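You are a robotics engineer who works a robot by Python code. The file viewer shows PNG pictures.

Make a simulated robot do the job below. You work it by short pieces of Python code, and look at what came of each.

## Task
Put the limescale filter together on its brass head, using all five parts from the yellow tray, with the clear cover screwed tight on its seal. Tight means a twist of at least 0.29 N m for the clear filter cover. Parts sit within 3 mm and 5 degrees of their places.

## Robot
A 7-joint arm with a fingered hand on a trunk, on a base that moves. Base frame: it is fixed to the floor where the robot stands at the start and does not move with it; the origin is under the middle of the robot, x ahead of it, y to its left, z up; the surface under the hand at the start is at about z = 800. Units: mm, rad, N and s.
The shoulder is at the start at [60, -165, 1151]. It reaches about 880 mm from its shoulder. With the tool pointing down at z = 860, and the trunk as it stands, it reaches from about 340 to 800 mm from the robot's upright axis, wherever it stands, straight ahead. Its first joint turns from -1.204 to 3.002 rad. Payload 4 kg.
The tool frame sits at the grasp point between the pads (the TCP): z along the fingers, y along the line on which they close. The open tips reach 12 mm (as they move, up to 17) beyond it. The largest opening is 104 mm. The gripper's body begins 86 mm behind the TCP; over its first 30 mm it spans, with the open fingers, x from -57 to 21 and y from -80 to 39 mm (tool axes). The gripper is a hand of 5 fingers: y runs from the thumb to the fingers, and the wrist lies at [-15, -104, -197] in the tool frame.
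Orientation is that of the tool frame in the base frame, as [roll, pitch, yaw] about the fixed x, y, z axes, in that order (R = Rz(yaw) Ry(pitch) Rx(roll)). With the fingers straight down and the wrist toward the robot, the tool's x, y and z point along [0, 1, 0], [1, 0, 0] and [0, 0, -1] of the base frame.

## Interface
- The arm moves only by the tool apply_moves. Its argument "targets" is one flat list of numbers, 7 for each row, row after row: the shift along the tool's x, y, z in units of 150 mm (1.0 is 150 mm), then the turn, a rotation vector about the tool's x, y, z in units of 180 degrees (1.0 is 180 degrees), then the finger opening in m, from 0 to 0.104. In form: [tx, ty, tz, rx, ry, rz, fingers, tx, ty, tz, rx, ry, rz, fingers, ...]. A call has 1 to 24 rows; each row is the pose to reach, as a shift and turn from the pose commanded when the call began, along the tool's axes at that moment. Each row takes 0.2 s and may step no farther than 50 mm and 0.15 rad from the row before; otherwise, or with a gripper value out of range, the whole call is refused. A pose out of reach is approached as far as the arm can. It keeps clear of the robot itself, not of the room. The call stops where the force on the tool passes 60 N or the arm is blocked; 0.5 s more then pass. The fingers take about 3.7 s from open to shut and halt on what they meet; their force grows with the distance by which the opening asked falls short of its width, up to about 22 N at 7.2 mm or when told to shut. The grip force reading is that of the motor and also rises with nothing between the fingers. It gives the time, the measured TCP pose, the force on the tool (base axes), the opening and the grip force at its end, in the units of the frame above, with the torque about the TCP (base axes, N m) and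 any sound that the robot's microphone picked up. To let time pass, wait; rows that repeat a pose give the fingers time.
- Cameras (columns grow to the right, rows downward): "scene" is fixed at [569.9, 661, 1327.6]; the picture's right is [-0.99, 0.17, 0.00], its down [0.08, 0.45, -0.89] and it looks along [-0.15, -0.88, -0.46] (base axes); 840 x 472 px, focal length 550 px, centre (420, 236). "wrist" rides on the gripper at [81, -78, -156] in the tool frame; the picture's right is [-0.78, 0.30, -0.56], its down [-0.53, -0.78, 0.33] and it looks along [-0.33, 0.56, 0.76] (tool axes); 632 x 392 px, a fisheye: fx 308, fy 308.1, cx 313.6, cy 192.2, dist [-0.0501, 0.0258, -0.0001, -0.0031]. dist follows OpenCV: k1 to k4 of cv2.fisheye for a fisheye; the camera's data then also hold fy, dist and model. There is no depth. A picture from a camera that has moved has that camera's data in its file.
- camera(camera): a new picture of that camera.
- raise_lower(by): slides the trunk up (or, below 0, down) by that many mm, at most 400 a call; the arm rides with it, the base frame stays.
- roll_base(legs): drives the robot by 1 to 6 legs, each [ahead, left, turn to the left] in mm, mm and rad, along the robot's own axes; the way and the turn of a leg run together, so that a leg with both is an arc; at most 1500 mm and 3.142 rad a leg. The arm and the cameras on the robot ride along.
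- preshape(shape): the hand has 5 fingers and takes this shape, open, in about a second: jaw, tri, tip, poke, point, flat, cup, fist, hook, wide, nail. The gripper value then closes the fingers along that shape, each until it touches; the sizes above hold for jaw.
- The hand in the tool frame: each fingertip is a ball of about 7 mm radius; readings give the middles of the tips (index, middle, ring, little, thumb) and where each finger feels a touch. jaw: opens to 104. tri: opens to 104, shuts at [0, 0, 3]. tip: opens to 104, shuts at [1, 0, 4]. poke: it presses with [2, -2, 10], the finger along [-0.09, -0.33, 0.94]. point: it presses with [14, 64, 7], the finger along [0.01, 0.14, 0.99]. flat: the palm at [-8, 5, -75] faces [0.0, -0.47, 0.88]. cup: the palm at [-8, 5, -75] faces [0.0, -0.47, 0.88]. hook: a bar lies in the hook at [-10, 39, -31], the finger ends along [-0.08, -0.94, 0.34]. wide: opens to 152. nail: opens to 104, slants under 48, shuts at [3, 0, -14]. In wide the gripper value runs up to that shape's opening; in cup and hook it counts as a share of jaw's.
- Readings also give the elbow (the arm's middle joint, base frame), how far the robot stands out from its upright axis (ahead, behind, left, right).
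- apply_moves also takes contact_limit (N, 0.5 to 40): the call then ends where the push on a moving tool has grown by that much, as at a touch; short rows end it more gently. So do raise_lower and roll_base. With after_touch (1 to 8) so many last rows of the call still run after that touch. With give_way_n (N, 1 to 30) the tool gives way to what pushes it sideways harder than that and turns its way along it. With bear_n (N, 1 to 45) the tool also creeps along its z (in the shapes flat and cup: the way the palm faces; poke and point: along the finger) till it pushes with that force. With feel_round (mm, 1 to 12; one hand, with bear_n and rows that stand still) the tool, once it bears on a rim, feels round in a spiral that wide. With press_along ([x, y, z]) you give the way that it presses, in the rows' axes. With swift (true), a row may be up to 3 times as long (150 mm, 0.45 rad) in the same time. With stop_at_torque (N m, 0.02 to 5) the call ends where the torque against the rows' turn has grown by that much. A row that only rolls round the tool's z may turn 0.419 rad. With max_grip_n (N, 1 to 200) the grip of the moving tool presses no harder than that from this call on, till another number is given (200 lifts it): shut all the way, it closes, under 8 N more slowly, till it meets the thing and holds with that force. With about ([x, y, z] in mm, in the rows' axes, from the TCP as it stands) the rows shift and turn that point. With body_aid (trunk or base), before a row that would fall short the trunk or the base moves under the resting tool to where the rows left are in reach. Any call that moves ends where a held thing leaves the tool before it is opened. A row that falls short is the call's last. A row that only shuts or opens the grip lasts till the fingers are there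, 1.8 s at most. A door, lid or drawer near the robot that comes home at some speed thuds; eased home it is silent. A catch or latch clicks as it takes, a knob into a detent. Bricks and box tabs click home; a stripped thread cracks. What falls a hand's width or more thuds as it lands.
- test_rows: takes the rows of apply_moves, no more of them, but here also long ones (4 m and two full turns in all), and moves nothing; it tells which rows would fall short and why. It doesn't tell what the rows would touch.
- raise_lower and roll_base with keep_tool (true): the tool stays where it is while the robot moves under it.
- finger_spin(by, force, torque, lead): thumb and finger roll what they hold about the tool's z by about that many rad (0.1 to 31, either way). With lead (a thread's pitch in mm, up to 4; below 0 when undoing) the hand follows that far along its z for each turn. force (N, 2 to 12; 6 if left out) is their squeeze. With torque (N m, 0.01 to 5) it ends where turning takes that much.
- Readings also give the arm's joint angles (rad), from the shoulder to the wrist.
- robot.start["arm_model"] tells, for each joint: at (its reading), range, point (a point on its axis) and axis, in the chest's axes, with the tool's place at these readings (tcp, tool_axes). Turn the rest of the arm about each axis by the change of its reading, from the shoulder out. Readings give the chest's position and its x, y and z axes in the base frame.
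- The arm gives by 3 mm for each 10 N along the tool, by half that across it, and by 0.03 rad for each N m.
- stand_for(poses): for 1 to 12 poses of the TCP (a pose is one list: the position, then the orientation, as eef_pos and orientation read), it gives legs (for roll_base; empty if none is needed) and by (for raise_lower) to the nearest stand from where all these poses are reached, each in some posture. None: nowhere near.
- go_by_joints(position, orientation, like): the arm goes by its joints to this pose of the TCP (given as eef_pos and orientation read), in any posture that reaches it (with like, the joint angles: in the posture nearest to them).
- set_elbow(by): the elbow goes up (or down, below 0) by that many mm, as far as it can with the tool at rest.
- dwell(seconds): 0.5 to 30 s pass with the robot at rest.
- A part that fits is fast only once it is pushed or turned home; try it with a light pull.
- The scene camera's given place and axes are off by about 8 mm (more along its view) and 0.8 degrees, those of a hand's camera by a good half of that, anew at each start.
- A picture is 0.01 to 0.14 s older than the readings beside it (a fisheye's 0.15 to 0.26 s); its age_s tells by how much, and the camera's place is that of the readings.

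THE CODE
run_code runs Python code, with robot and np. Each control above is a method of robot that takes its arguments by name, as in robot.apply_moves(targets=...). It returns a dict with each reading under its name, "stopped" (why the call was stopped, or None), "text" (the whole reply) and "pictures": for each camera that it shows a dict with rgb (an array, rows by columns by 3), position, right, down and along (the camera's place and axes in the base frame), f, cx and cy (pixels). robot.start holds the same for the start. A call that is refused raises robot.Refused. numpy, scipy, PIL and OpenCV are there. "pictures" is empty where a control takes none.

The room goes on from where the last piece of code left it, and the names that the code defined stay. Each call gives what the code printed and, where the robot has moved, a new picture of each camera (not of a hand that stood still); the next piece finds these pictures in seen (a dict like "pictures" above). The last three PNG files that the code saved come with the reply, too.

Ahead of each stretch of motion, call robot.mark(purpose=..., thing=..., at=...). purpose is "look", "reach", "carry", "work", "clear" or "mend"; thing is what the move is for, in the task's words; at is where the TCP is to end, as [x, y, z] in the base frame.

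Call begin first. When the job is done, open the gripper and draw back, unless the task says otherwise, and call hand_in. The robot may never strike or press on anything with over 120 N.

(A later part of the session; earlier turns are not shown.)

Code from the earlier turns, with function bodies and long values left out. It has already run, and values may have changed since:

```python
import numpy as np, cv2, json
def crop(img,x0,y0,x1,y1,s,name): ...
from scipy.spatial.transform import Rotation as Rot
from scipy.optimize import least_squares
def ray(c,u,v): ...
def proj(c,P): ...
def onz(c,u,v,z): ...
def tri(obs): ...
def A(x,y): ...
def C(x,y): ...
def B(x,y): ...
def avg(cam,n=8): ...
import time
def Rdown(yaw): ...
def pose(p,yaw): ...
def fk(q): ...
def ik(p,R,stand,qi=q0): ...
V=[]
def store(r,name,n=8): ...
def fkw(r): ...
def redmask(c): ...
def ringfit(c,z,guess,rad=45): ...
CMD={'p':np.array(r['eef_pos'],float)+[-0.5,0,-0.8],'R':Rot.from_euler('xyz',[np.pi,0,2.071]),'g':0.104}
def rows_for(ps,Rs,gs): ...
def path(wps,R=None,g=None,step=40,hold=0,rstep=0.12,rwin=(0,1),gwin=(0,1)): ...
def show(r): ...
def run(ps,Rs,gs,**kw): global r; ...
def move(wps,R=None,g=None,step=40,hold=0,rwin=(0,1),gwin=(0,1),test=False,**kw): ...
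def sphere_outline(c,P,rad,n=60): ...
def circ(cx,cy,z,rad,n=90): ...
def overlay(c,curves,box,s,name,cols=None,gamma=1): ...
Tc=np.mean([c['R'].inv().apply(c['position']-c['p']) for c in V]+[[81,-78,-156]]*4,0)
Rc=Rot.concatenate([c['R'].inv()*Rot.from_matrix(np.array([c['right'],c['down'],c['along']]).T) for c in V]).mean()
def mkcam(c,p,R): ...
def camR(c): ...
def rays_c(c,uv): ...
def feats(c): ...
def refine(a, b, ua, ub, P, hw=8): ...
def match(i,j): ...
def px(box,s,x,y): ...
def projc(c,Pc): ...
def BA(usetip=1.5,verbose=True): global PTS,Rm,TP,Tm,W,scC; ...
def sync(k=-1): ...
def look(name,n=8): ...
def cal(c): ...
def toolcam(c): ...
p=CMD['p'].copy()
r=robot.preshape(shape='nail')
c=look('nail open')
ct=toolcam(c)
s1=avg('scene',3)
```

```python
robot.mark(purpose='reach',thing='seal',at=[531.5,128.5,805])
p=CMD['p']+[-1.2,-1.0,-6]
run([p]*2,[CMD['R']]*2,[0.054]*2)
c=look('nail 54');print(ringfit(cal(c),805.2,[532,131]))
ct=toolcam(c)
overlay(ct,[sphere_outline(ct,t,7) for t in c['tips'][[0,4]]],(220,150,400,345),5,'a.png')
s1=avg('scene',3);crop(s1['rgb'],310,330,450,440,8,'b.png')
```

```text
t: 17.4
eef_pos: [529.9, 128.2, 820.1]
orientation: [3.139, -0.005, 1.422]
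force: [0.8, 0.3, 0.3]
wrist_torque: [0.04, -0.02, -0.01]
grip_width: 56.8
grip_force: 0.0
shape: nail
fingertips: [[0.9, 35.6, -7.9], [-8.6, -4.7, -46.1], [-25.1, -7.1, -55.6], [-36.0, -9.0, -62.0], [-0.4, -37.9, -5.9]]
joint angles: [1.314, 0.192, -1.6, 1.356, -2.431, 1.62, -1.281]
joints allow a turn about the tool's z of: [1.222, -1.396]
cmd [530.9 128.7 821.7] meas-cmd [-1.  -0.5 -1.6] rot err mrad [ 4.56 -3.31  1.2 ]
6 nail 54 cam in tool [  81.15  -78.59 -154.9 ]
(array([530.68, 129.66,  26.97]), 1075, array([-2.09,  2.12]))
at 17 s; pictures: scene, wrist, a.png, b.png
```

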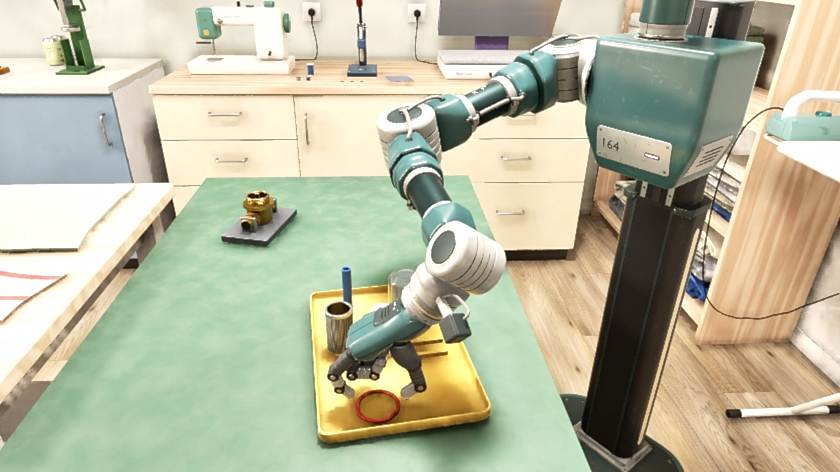

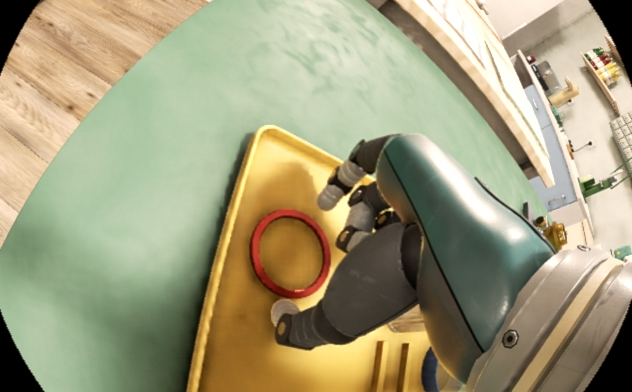

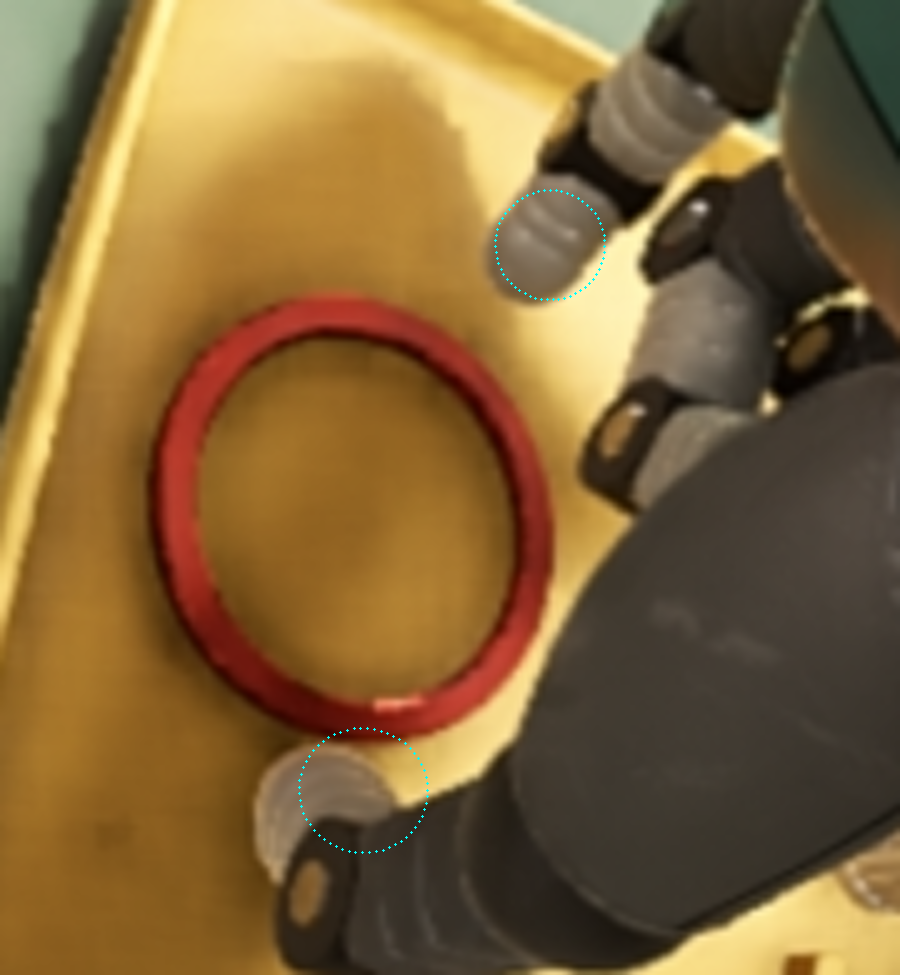

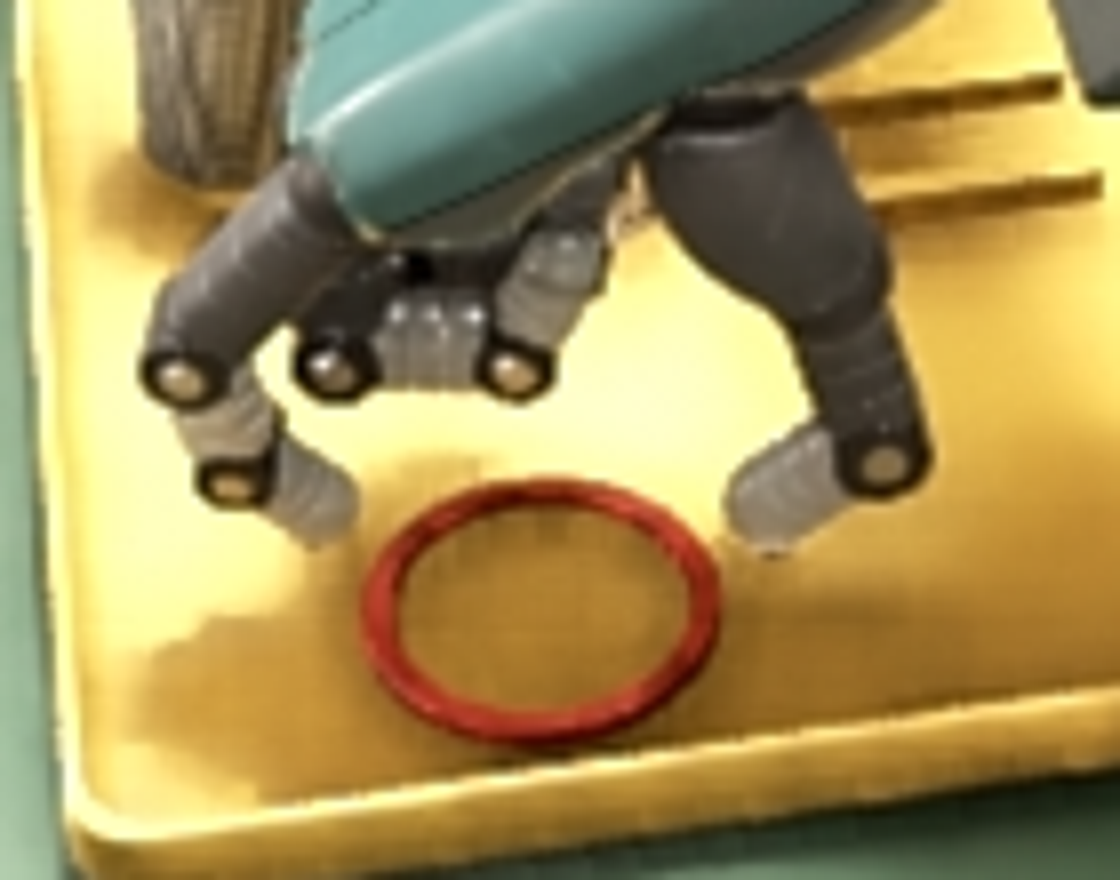

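```python
p=CMD['p']+[1.0,0.7,-7]
run([p]*7,[CMD['R']]*7,[0.054]*7,bear_n=3)
c=look('nail down');print(ringfit(cal(c),805.2,[532,131]))
ct=toolcam(c)
overlay(ct,[sphere_outline(ct,t,7) for t in c['tips'][[0,4]]],(220,150,400,345),5,'a.png')
s1=avg('scene',3);crop(s1['rgb'],310,330,450,440,8,'b.png')
```

```text
t: 19.1
eef_pos: [532.6, 129.1, 804.6]
orientation: [3.139, -0.005, 1.422]
force: [-0.2, -0.1, -0.5]
mean force: [0.27, -0.1, -0.24]
wrist_torque: [0.01, 0.04, -0.01]
grip_width: 54.4
grip_force: 0.1
shape: nail
fingertips: [[-0.1, 33.9, -9.1], [-9.0, -3.4, -48.0], [-25.1, -7.1, -55.6], [-35.9, -8.1, -61.6], [-0.4, -35.0, -9.6]]
joint angles: [1.293, 0.182, -1.616, 1.326, -2.445, 1.59, -1.276]
joints allow a turn about the tool's z of: [1.047, -1.396]
cmd [532.6 129.1 804.6] meas-cmd [0. 0. 0.] rot err mrad [ 4.56 -3.31  1.2 ]
7 nail down cam in tool [  80.88  -79.05 -155.1 ]
(array([531.43, 129.63,  26.72]), 979, array([-2.16,  2.23]))
at 19 s; pictures: scene, wrist, a.png, b.png
```

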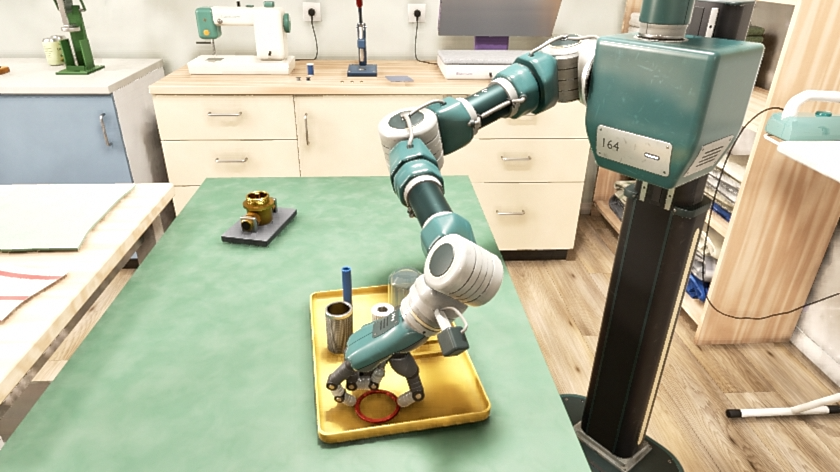

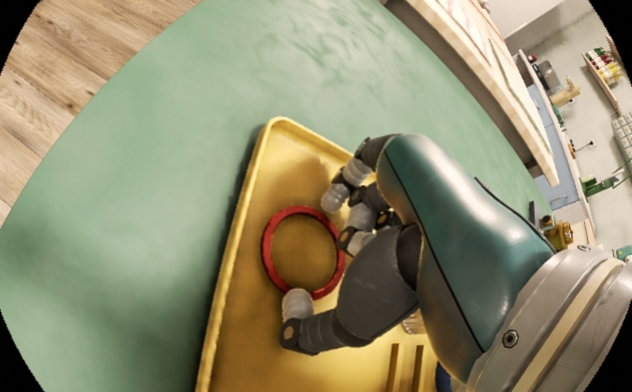

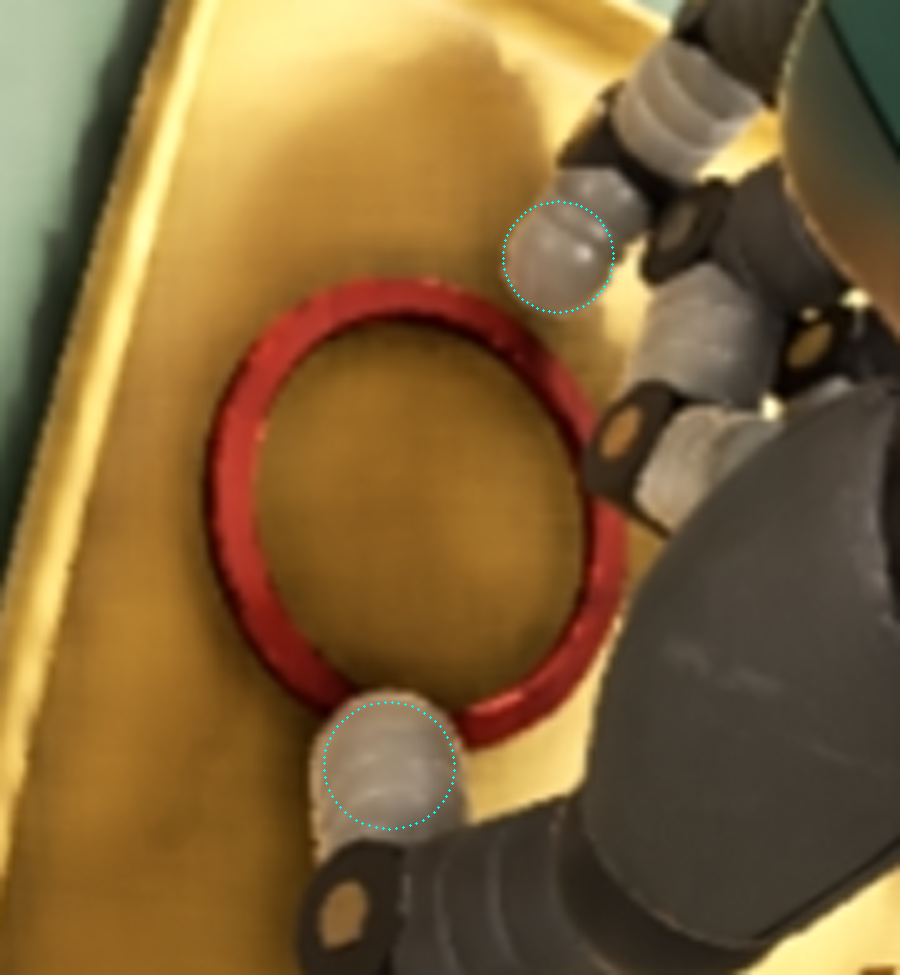

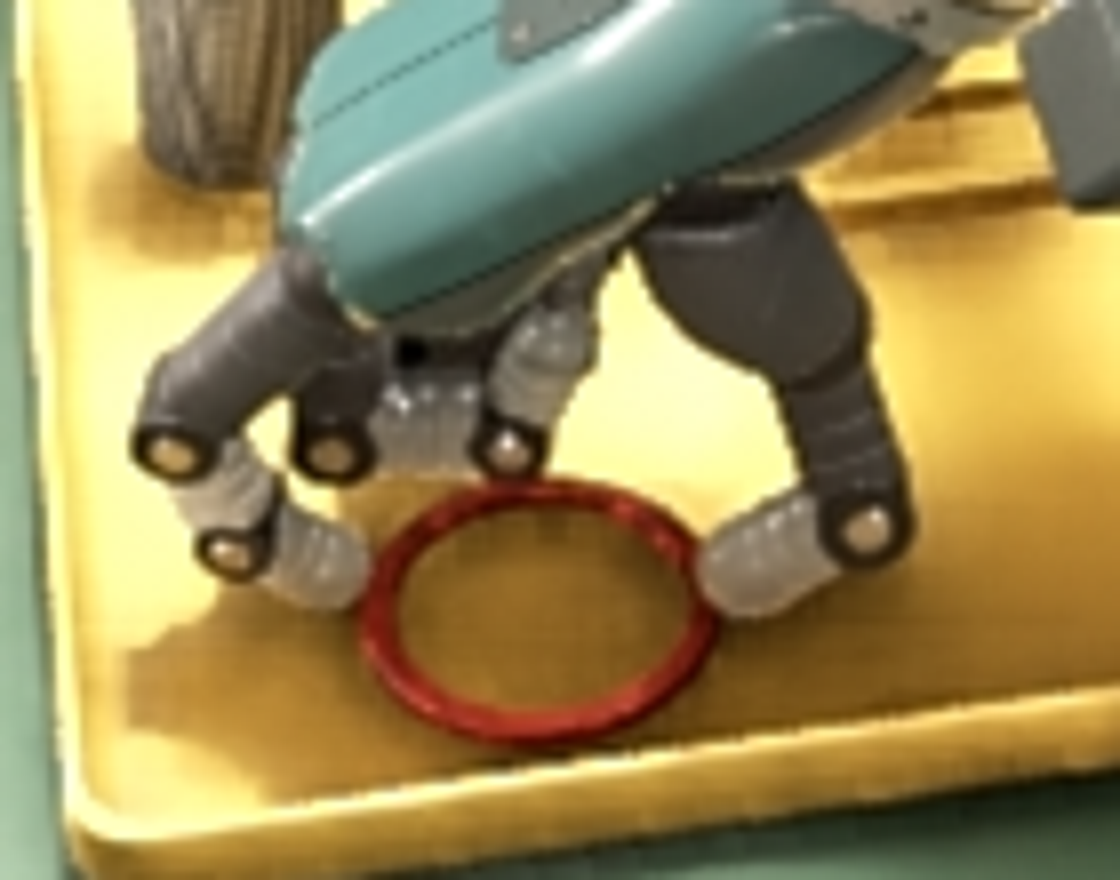

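```python
def ring3d(c,guess,rad=27.0):
    # ring pose in the tool frame from the red pixels
    ct=toolcam(c);v,u=np.nonzero(redmask(c));d=Rm.apply(rays_c(c,np.c_[u,v]))
    def e(x,d):
        n=Rot.from_rotvec([x[3],x[4],0]).apply([0,0,1.]);Q=Tm+d*(((x[:3]-Tm)@n)/(d@n))[:,None];return np.linalg.norm(Q-x[:3],axis=1)-rad
    x0=np.r_[guess,0,0.];d=d[np.abs(e(x0,d))<12]
    s=least_squares(lambda x:e(x,d)*180/np.linalg.norm(x[:3]-Tm),x0,loss='soft_l1',f_scale=3);return s.x,len(d)
print(ring3d(c,[0,0,0]))
p=CMD['p'].copy()
run([p]*4,[CMD['R']]*4,[0.054]*4,bear_n=3)
c=look('nail touch');print(ring3d(c,[0,0,-2]))
```

```text
(array([-1.6 ,  1.51,  3.79, -0.04, -0.05]), 979)
t: 20.4
eef_pos: [533.0, 129.8, 802.9]
orientation: [3.139, -0.005, 1.422]
force: [0.2, -0.1, 2.8]
mean force: [-0.13, -0.05, 1.93]
wrist_torque: [-0.01, 0.03, 0.01]
grip_width: 53.8
grip_force: 0.0
shape: nail
fingertips: [[-0.1, 33.7, -10.4], [-9.0, -3.4, -48.0], [-25.1, -7.1, -55.6], [-35.9, -8.1, -61.6], [-0.2, -35.3, -10.3]]
touch: [[3.0, 32.2, -1.1], -, -, -, [-1.2, -31.2, -2.0]]
joint angles: [1.29, 0.18, -1.618, 1.321, -2.447, 1.587, -1.276]
joints allow a turn about the tool's z of: [1.047, -1.396]
cmd [533.  129.8 802.9] meas-cmd [0. 0. 0.] rot err mrad [ 4.56 -3.31  1.2 ]
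8 nail touch cam in tool [  80.4   -78.88 -154.8 ]
(array([-1.71,  2.31,  0.67, -0.09, -0.06]), 872)
at 20 s; pictures: scene, wrist
```

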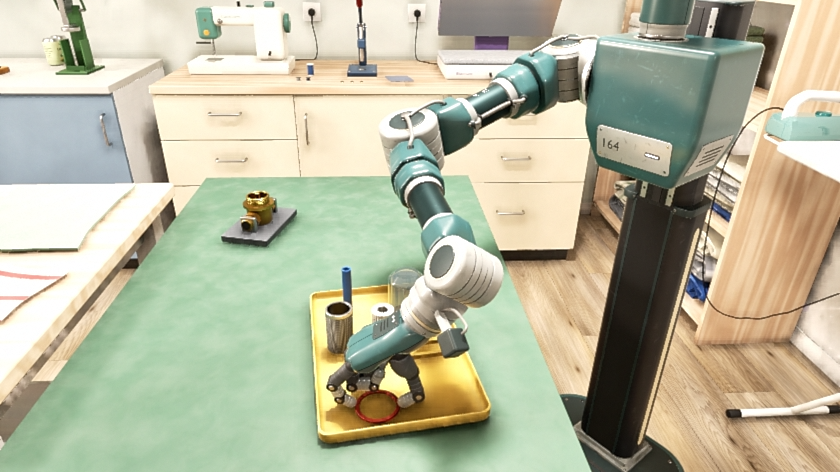

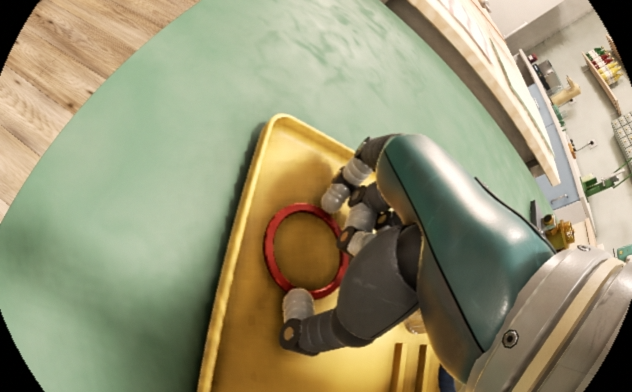

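```python
p=CMD['p'].copy()
run([p]*2,[CMD['R']]*2,[0.0]*2,bear_n=3,max_grip_n=5)
c=look('nail grip');print(ring3d(c,[0,0,-2]))
ct=toolcam(c)
overlay(ct,[sphere_outline(ct,t,7) for t in c['tips'][[0,4]]],(220,150,400,345),5,'a.png')
s1=avg('scene',3);crop(s1['rgb'],310,330,450,440,8,'b.png')
```

```text
t: 21.7
eef_pos: [532.2, 130.2, 800.0]
orientation: [3.141, -0.004, 1.423]
force: [-0.7, 1.6, 0.1]
mean force: [-0.74, 0.35, 2.82]
wrist_torque: [0.02, 0.0, 0.01]
grip_width: 41.4
grip_force: 4.9
shape: nail
fingertips: [[2.0, 26.3, -15.4], [-8.6, -3.4, -53.3], [-25.1, -7.4, -61.4], [-35.5, -8.3, -67.1], [0.5, -28.4, -14.2]]
joint angles: [1.288, 0.18, -1.62, 1.319, -2.449, 1.585, -1.274]
joints allow a turn about the tool's z of: [1.047, -1.396]
cmd [532.2 130.2 800. ] meas-cmd [0. 0. 0.] rot err mrad [ 3.87 -1.18  2.2 ]
9 nail grip cam in tool [  81.74  -78.51 -156.62]
(array([-0.72, 10.63, -1.28, -0.06, -0.07]), 766)
at 23 s; pictures: scene, wrist, a.png, b.png
```

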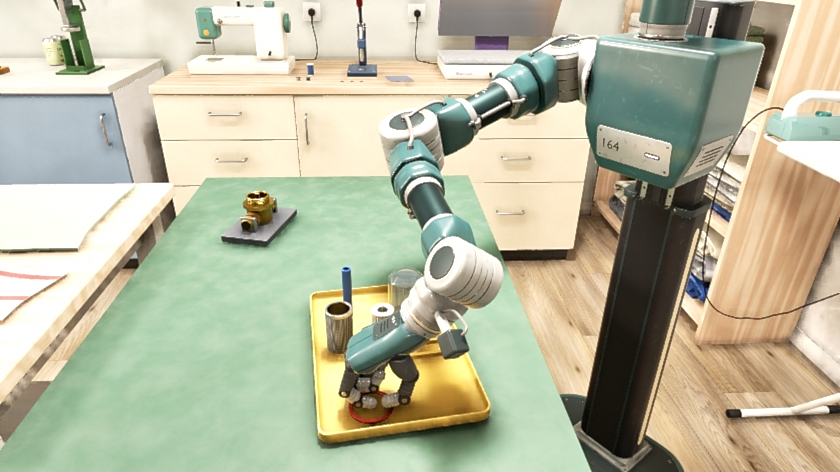

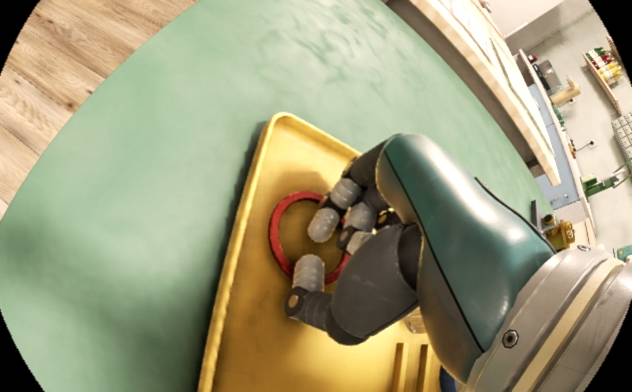

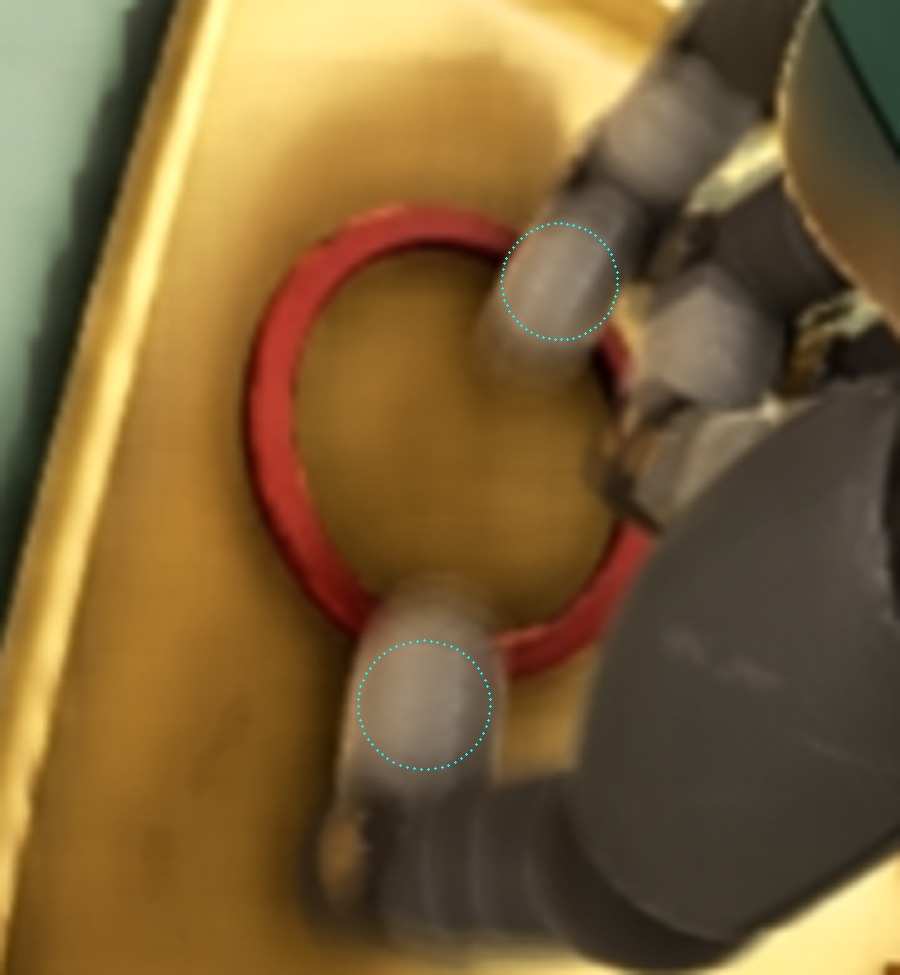

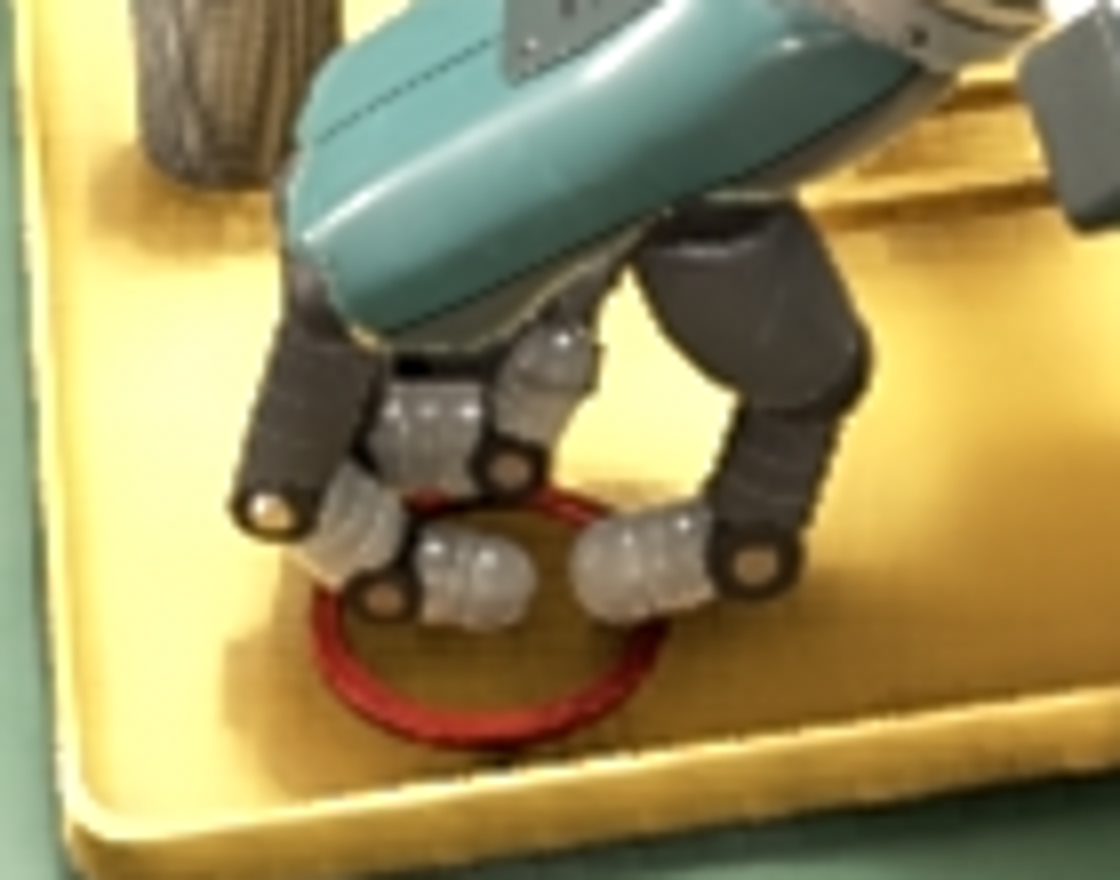

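```python
V.pop()
time.sleep(1)
c2=avg('wrist',4);c2['p']=np.array(r['eef_pos']);c2['R']=Rot.from_euler('xyz',r['orientation'])
def ring_tool(c,zt):
    return ringfit(toolcam(c),zt,[0,3],55)
print(ring_tool(c2,-5.6), ring_tool(V[8],-3.0))
off=ring_tool(c2,-5.6)[0]
robot.mark(purpose='mend',thing='seal',at=[540,129,803])
p=CMD['p'].copy();d=CMD['R'].apply([off[0]-0.6,off[1]+0.2,0])
run([p+[0,0,9],p+d+[0,0,9],p+d+[0,0,9],p+d+[0,0,9]],[CMD['R']]*4,[0.03,0.04,0.054,0.054],max_grip_n=8)
time.sleep(1)
c=look('nail reopen');print(ring_tool(c,3.5))
ct=toolcam(c)
overlay(ct,[sphere_outline(ct,t,7) for t in c['tips'][[0,4]]],(220,150,400,345),5,'a.png')
```

```text
(array([ 1.45,  7.52, 26.85]), 752, array([-2.19,  2.19])) (array([ 0.14,  0.09, 26.97]), 872, array([-2.17,  2.21]))
t: 24.9
eef_pos: [539.4, 128.3, 810.4]
orientation: [3.139, -0.005, 1.422]
force: [0.5, 0.7, -0.2]
mean force: [0.06, -0.08, 0.02]
wrist_torque: [-0.03, -0.01, 0.0]
grip_width: 53.8
grip_force: 0.1
shape: nail
fingertips: [[0.5, 32.6, -9.4], [-9.5, -2.9, -47.2], [-24.6, -6.7, -54.4], [-36.2, -7.9, -62.2], [0.6, -33.8, -11.1]]
joint angles: [1.306, 0.185, -1.611, 1.314, -2.436, 1.583, -1.293]
joints allow a turn about the tool's z of: [1.047, -1.396]
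cmd [539.97 129.89 809.  ] meas-cmd [-0.57 -1.59  1.4 ] rot err mrad [ 4.56 -3.31  1.2 ]
9 nail reopen cam in tool [  81.59  -79.67 -154.3 ]
(array([ 0.52,  0.42, 26.87]), 1023, array([-2.13,  2.21]))
at 25 s; pictures: scene, wrist, a.png
```

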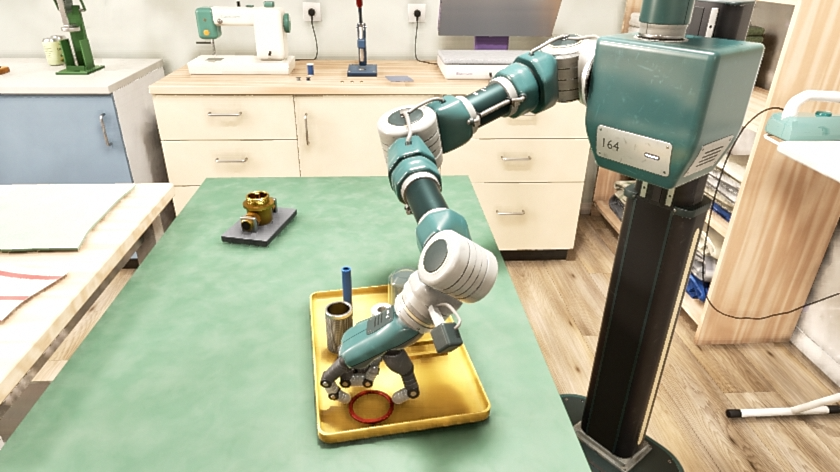

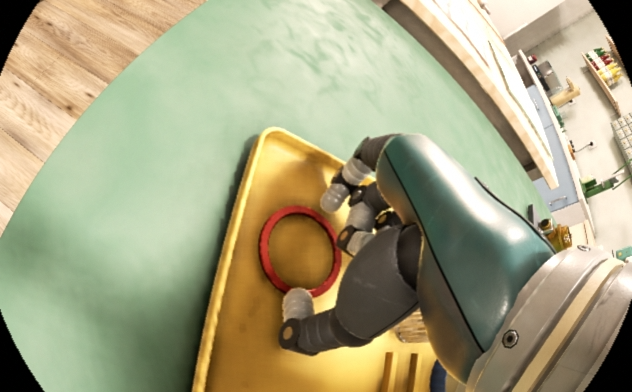

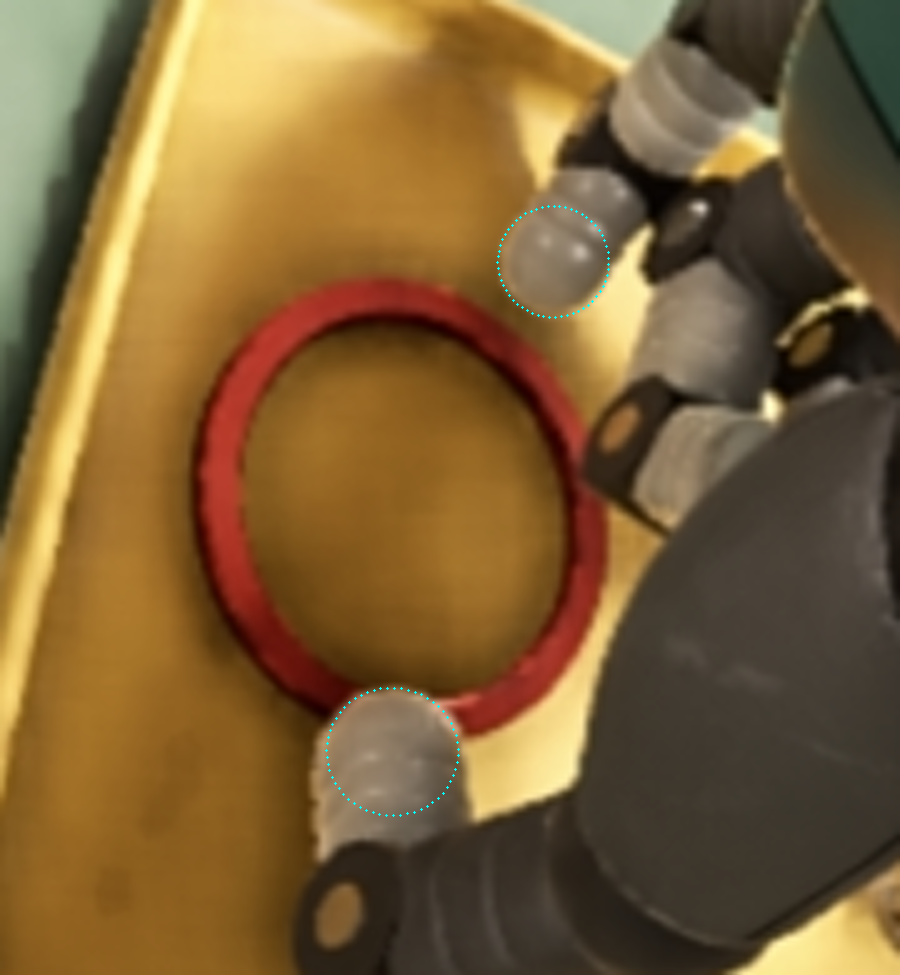

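```python
p=CMD['p']+[0.5,0,-5]
run([p]*10,[CMD['R']]*10,[0.054]*6+[0.0508]*4,bear_n=5)
c=look('nail 51');print(ring_tool(c,r['eef_pos'][2]-805.5))
ct=toolcam(c)
overlay(ct,[sphere_outline(ct,t,7) for t in c['tips'][[0,4]]],(220,150,400,345),5,'a.png')
s1=avg('scene',3);crop(s1['rgb'],310,330,450,440,8,'b.png')
```

```text
t: 27.2
eef_pos: [540.0, 130.1, 800.6]
orientation: [3.14, -0.008, 1.424]
force: [-0.9, 0.4, 4.1]
mean force: [-0.61, 0.09, 4.27]
wrist_torque: [0.01, -0.01, 0.07]
grip_width: 53.5
grip_force: 5.3
shape: nail
fingertips: [[-0.2, 32.1, -9.8], [-9.5, -2.9, -53.6], [-25.6, -6.9, -61.1], [-36.4, -7.5, -67.3], [0.1, -33.4, -10.6]]
touch: [[0.2, 28.0, -5.2], -, -, -, [0.0, -29.3, -5.9]]
joint angles: [1.295, 0.182, -1.62, 1.299, -2.445, 1.564, -1.292]
joints allow a turn about the tool's z of: [1.047, -1.396]
cmd [540.  130.1 800.6] meas-cmd [0. 0. 0.] rot err mrad [ 7.68 -2.76  3.2 ]
10 nail 51 cam in tool [  79.74  -78.07 -155.79]
(array([ 0.47,  0.4 , 26.61]), 829, array([-2.1 ,  2.03]))
at 27 s; pictures: scene, wrist, a.png, b.png
```

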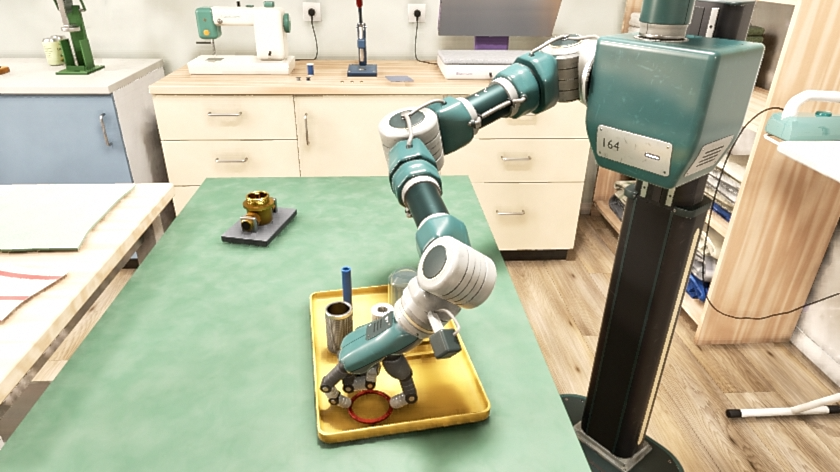

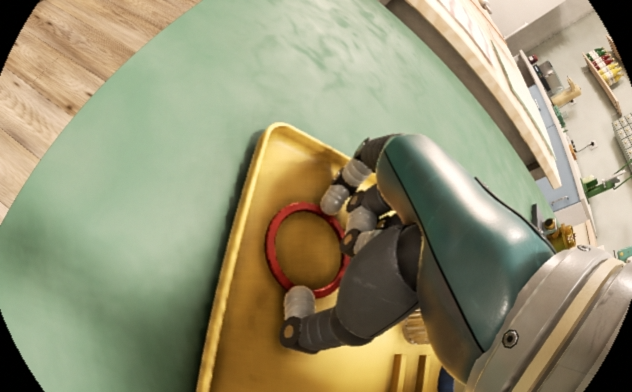

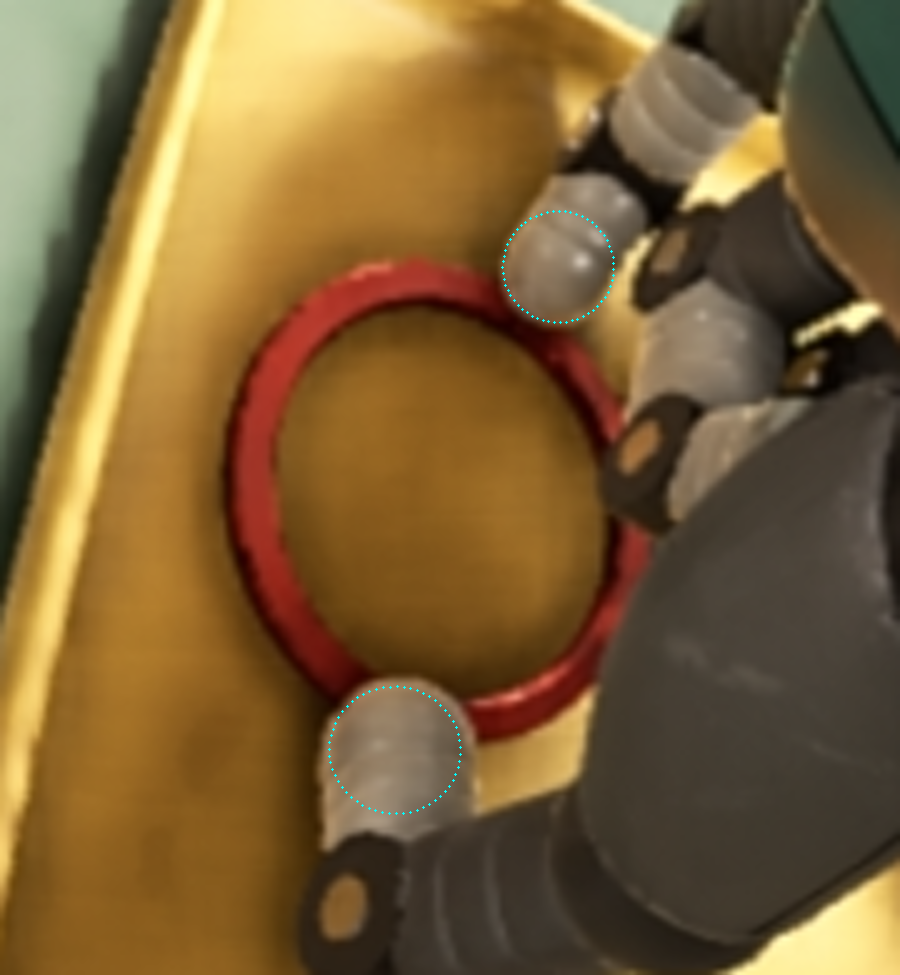

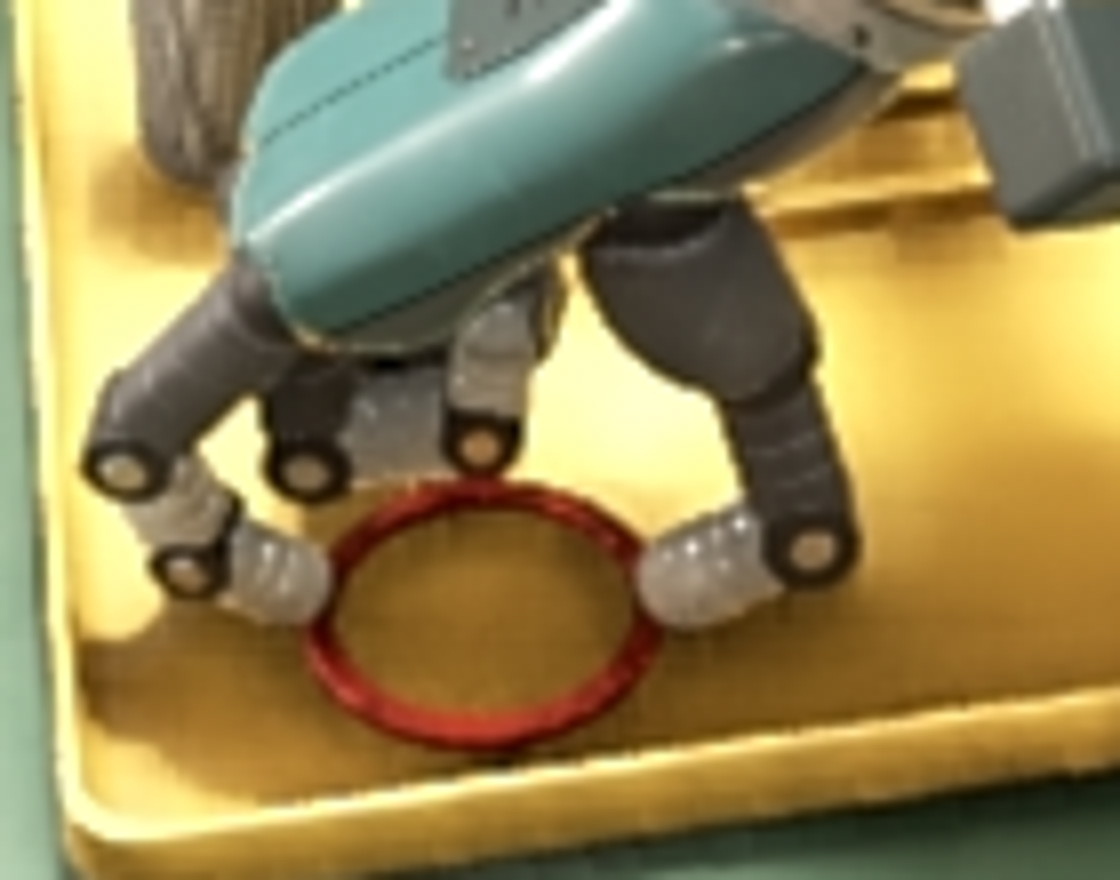

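```python
robot.mark(purpose='carry',thing='seal',at=[732,-450,860])
p=CMD['p'].copy()
run([p+[0,0,z] for z in (3,8,16,24,32)],[CMD['R']]*5,[0.0508]*5)
c=look('ring lifted');print(ring_tool(c,-4.5),ring3d(c,[0,0,-4]))
ct=toolcam(c)
overlay(ct,[sphere_outline(ct,t,7) for t in c['tips'][[0,4]]],(220,150,400,345),5,'a.png')
s1=avg('scene',3);crop(s1['rgb'],310,330,450,440,8,'b.png')
```

```text
t: 28.6
eef_pos: [538.5, 128.6, 829.9]
orientation: [3.141, -0.004, 1.423]
force: [-0.4, 0.0, -0.2]
wrist_torque: [0.02, -0.02, -0.02]
grip_width: 52.7
grip_force: 0.0
shape: nail
fingertips: [[1.0, 29.3, -11.2], [-9.1, -3.1, -51.7], [-24.9, -7.4, -59.1], [-37.8, -7.4, -65.0], [-0.1, -29.6, -11.1]]
joint angles: [1.337, 0.195, -1.6, 1.344, -2.41, 1.614, -1.3]
joints allow a turn about the tool's z of: [1.047, -1.396]
stopped in row 5: the held thing left the tool; the commanded pose is now the measured one
cmd [538.5 128.6 829.9] meas-cmd [0. 0. 0.] rot err mrad [ 3.87 -1.18  2.2 ]
11 ring lifted cam in tool [  82.55  -78.43 -156.02]
(array([27.73, -9.13, 22.53]), 1179, array([-1.66,  1.65])) (array([17.18,  3.75, 30.29, -0.74, -0.73]), 453)
at 29 s; pictures: scene, wrist, a.png, b.png
```

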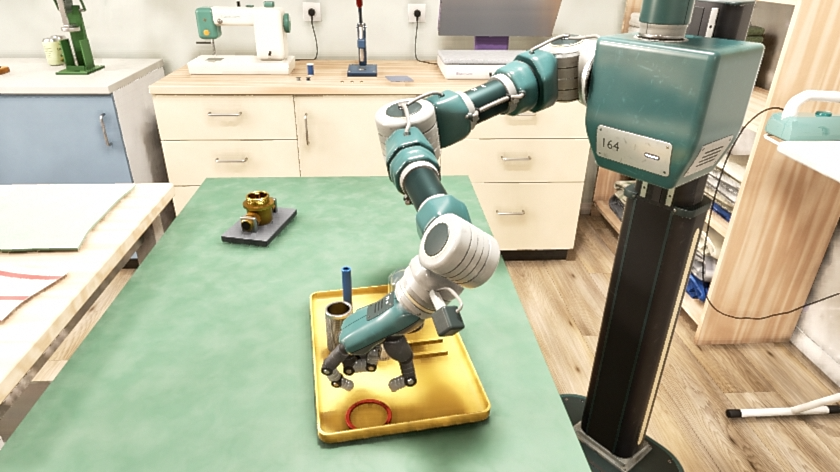

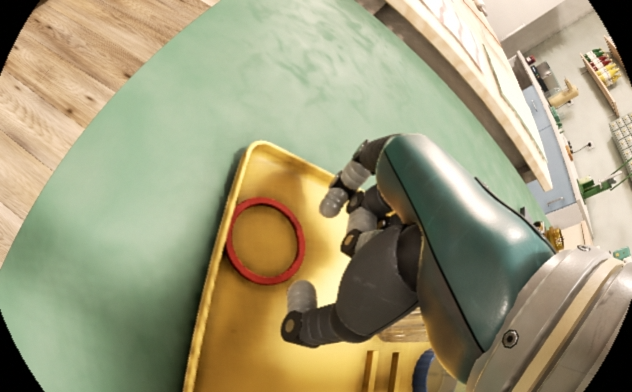

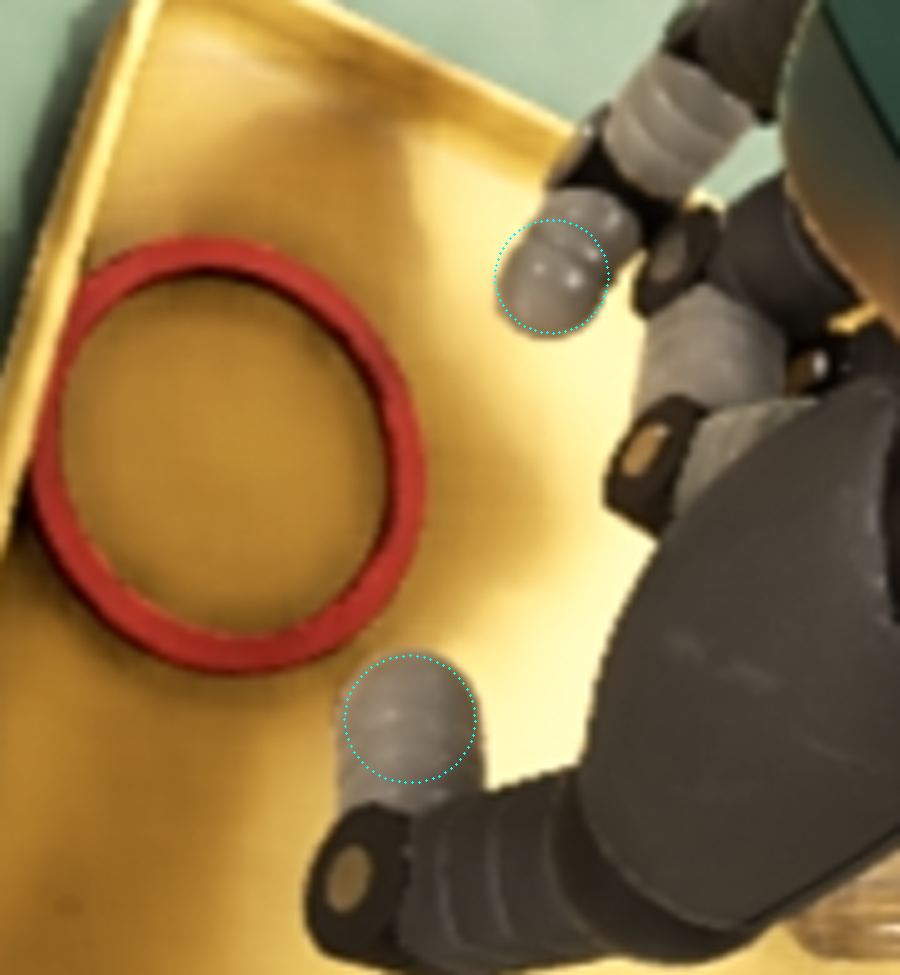

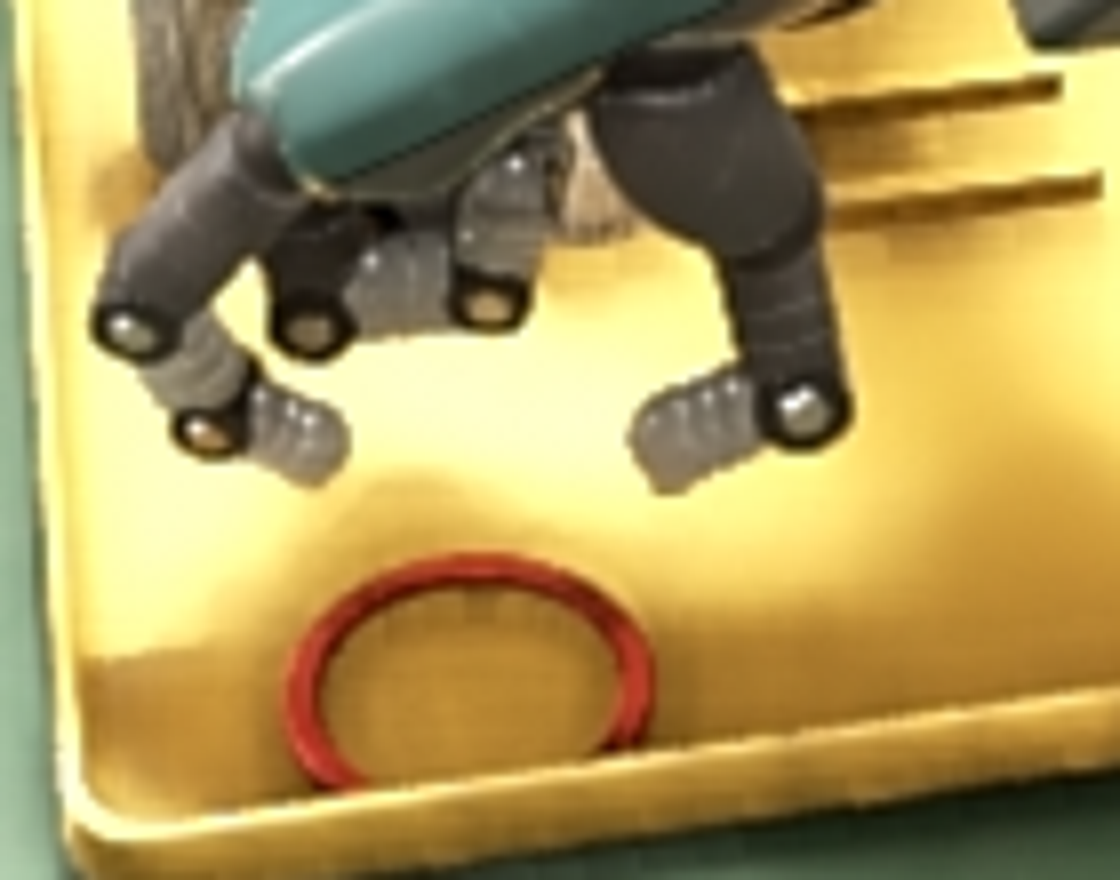

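```python
x=ringfit(cal(c),805.4,[541,145])[0];print(x,ring_tool(c,24.5))
RINGC=x[:2].copy()
R=Rdown(-0.15)
tgt=np.r_[RINGC,807]-R.apply([2.5,27.0,0]);print(tgt)
robot.mark(purpose='mend',thing='seal',at=[float(tgt[0]),float(tgt[1]),798])
CMD['R']=Rot.from_euler('xyz',r['orientation'])
P=path([tgt],R,0.017,step=10,hold=2,gwin=(0,.3));run(*P)
time.sleep(1.5)
c=look('band hover');print(ring_tool(c,r['eef_pos'][2]-805.4))
ct=toolcam(c)
overlay(ct,[sphere_outline(ct,t,7) for t in c['tips'][[0,4]]],(220,140,400,335),5,'a.png')
s1=avg('scene',3);crop(s1['rgb'],320,335,460,445,8,'b.png')
```

```text
[544.57 146.73  26.93] (array([18.14,  3.34, 26.92]), 1179, array([-1.99,  1.97]))
[517.5  148.29 807.  ]
t: 30.5
eef_pos: [517.1, 148.6, 808.5]
orientation: [3.139, -0.004, 1.422]
force: [-0.3, 0.8, -0.6]
mean force: [0.16, 0.3, -0.18]
wrist_torque: [-0.02, 0.01, 0.01]
grip_width: 18.6
grip_force: 0.1
shape: nail
fingertips: [[4.2, 15.7, -14.2], [-9.3, -3.7, -46.8], [-25.0, -8.4, -55.5], [-36.3, -7.9, -62.3], [2.1, -17.0, -14.7]]
joint angles: [1.302, 0.122, -1.625, 1.29, -2.431, 1.606, -1.257]
joints allow a turn about the tool's z of: [1.047, -1.396]
cmd [517.5  148.29 807.  ] meas-cmd [-0.4   0.31  1.5 ] rot err mrad [ 3.57 -3.16  1.2 ]
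12 band hover cam in tool [  81.46  -78.86 -153.68]
(array([ 1.33, 29.32, 26.84]), 480, array([-1.95,  2.27]))
at 31 s; pictures: scene, wrist, a.png, b.png
```

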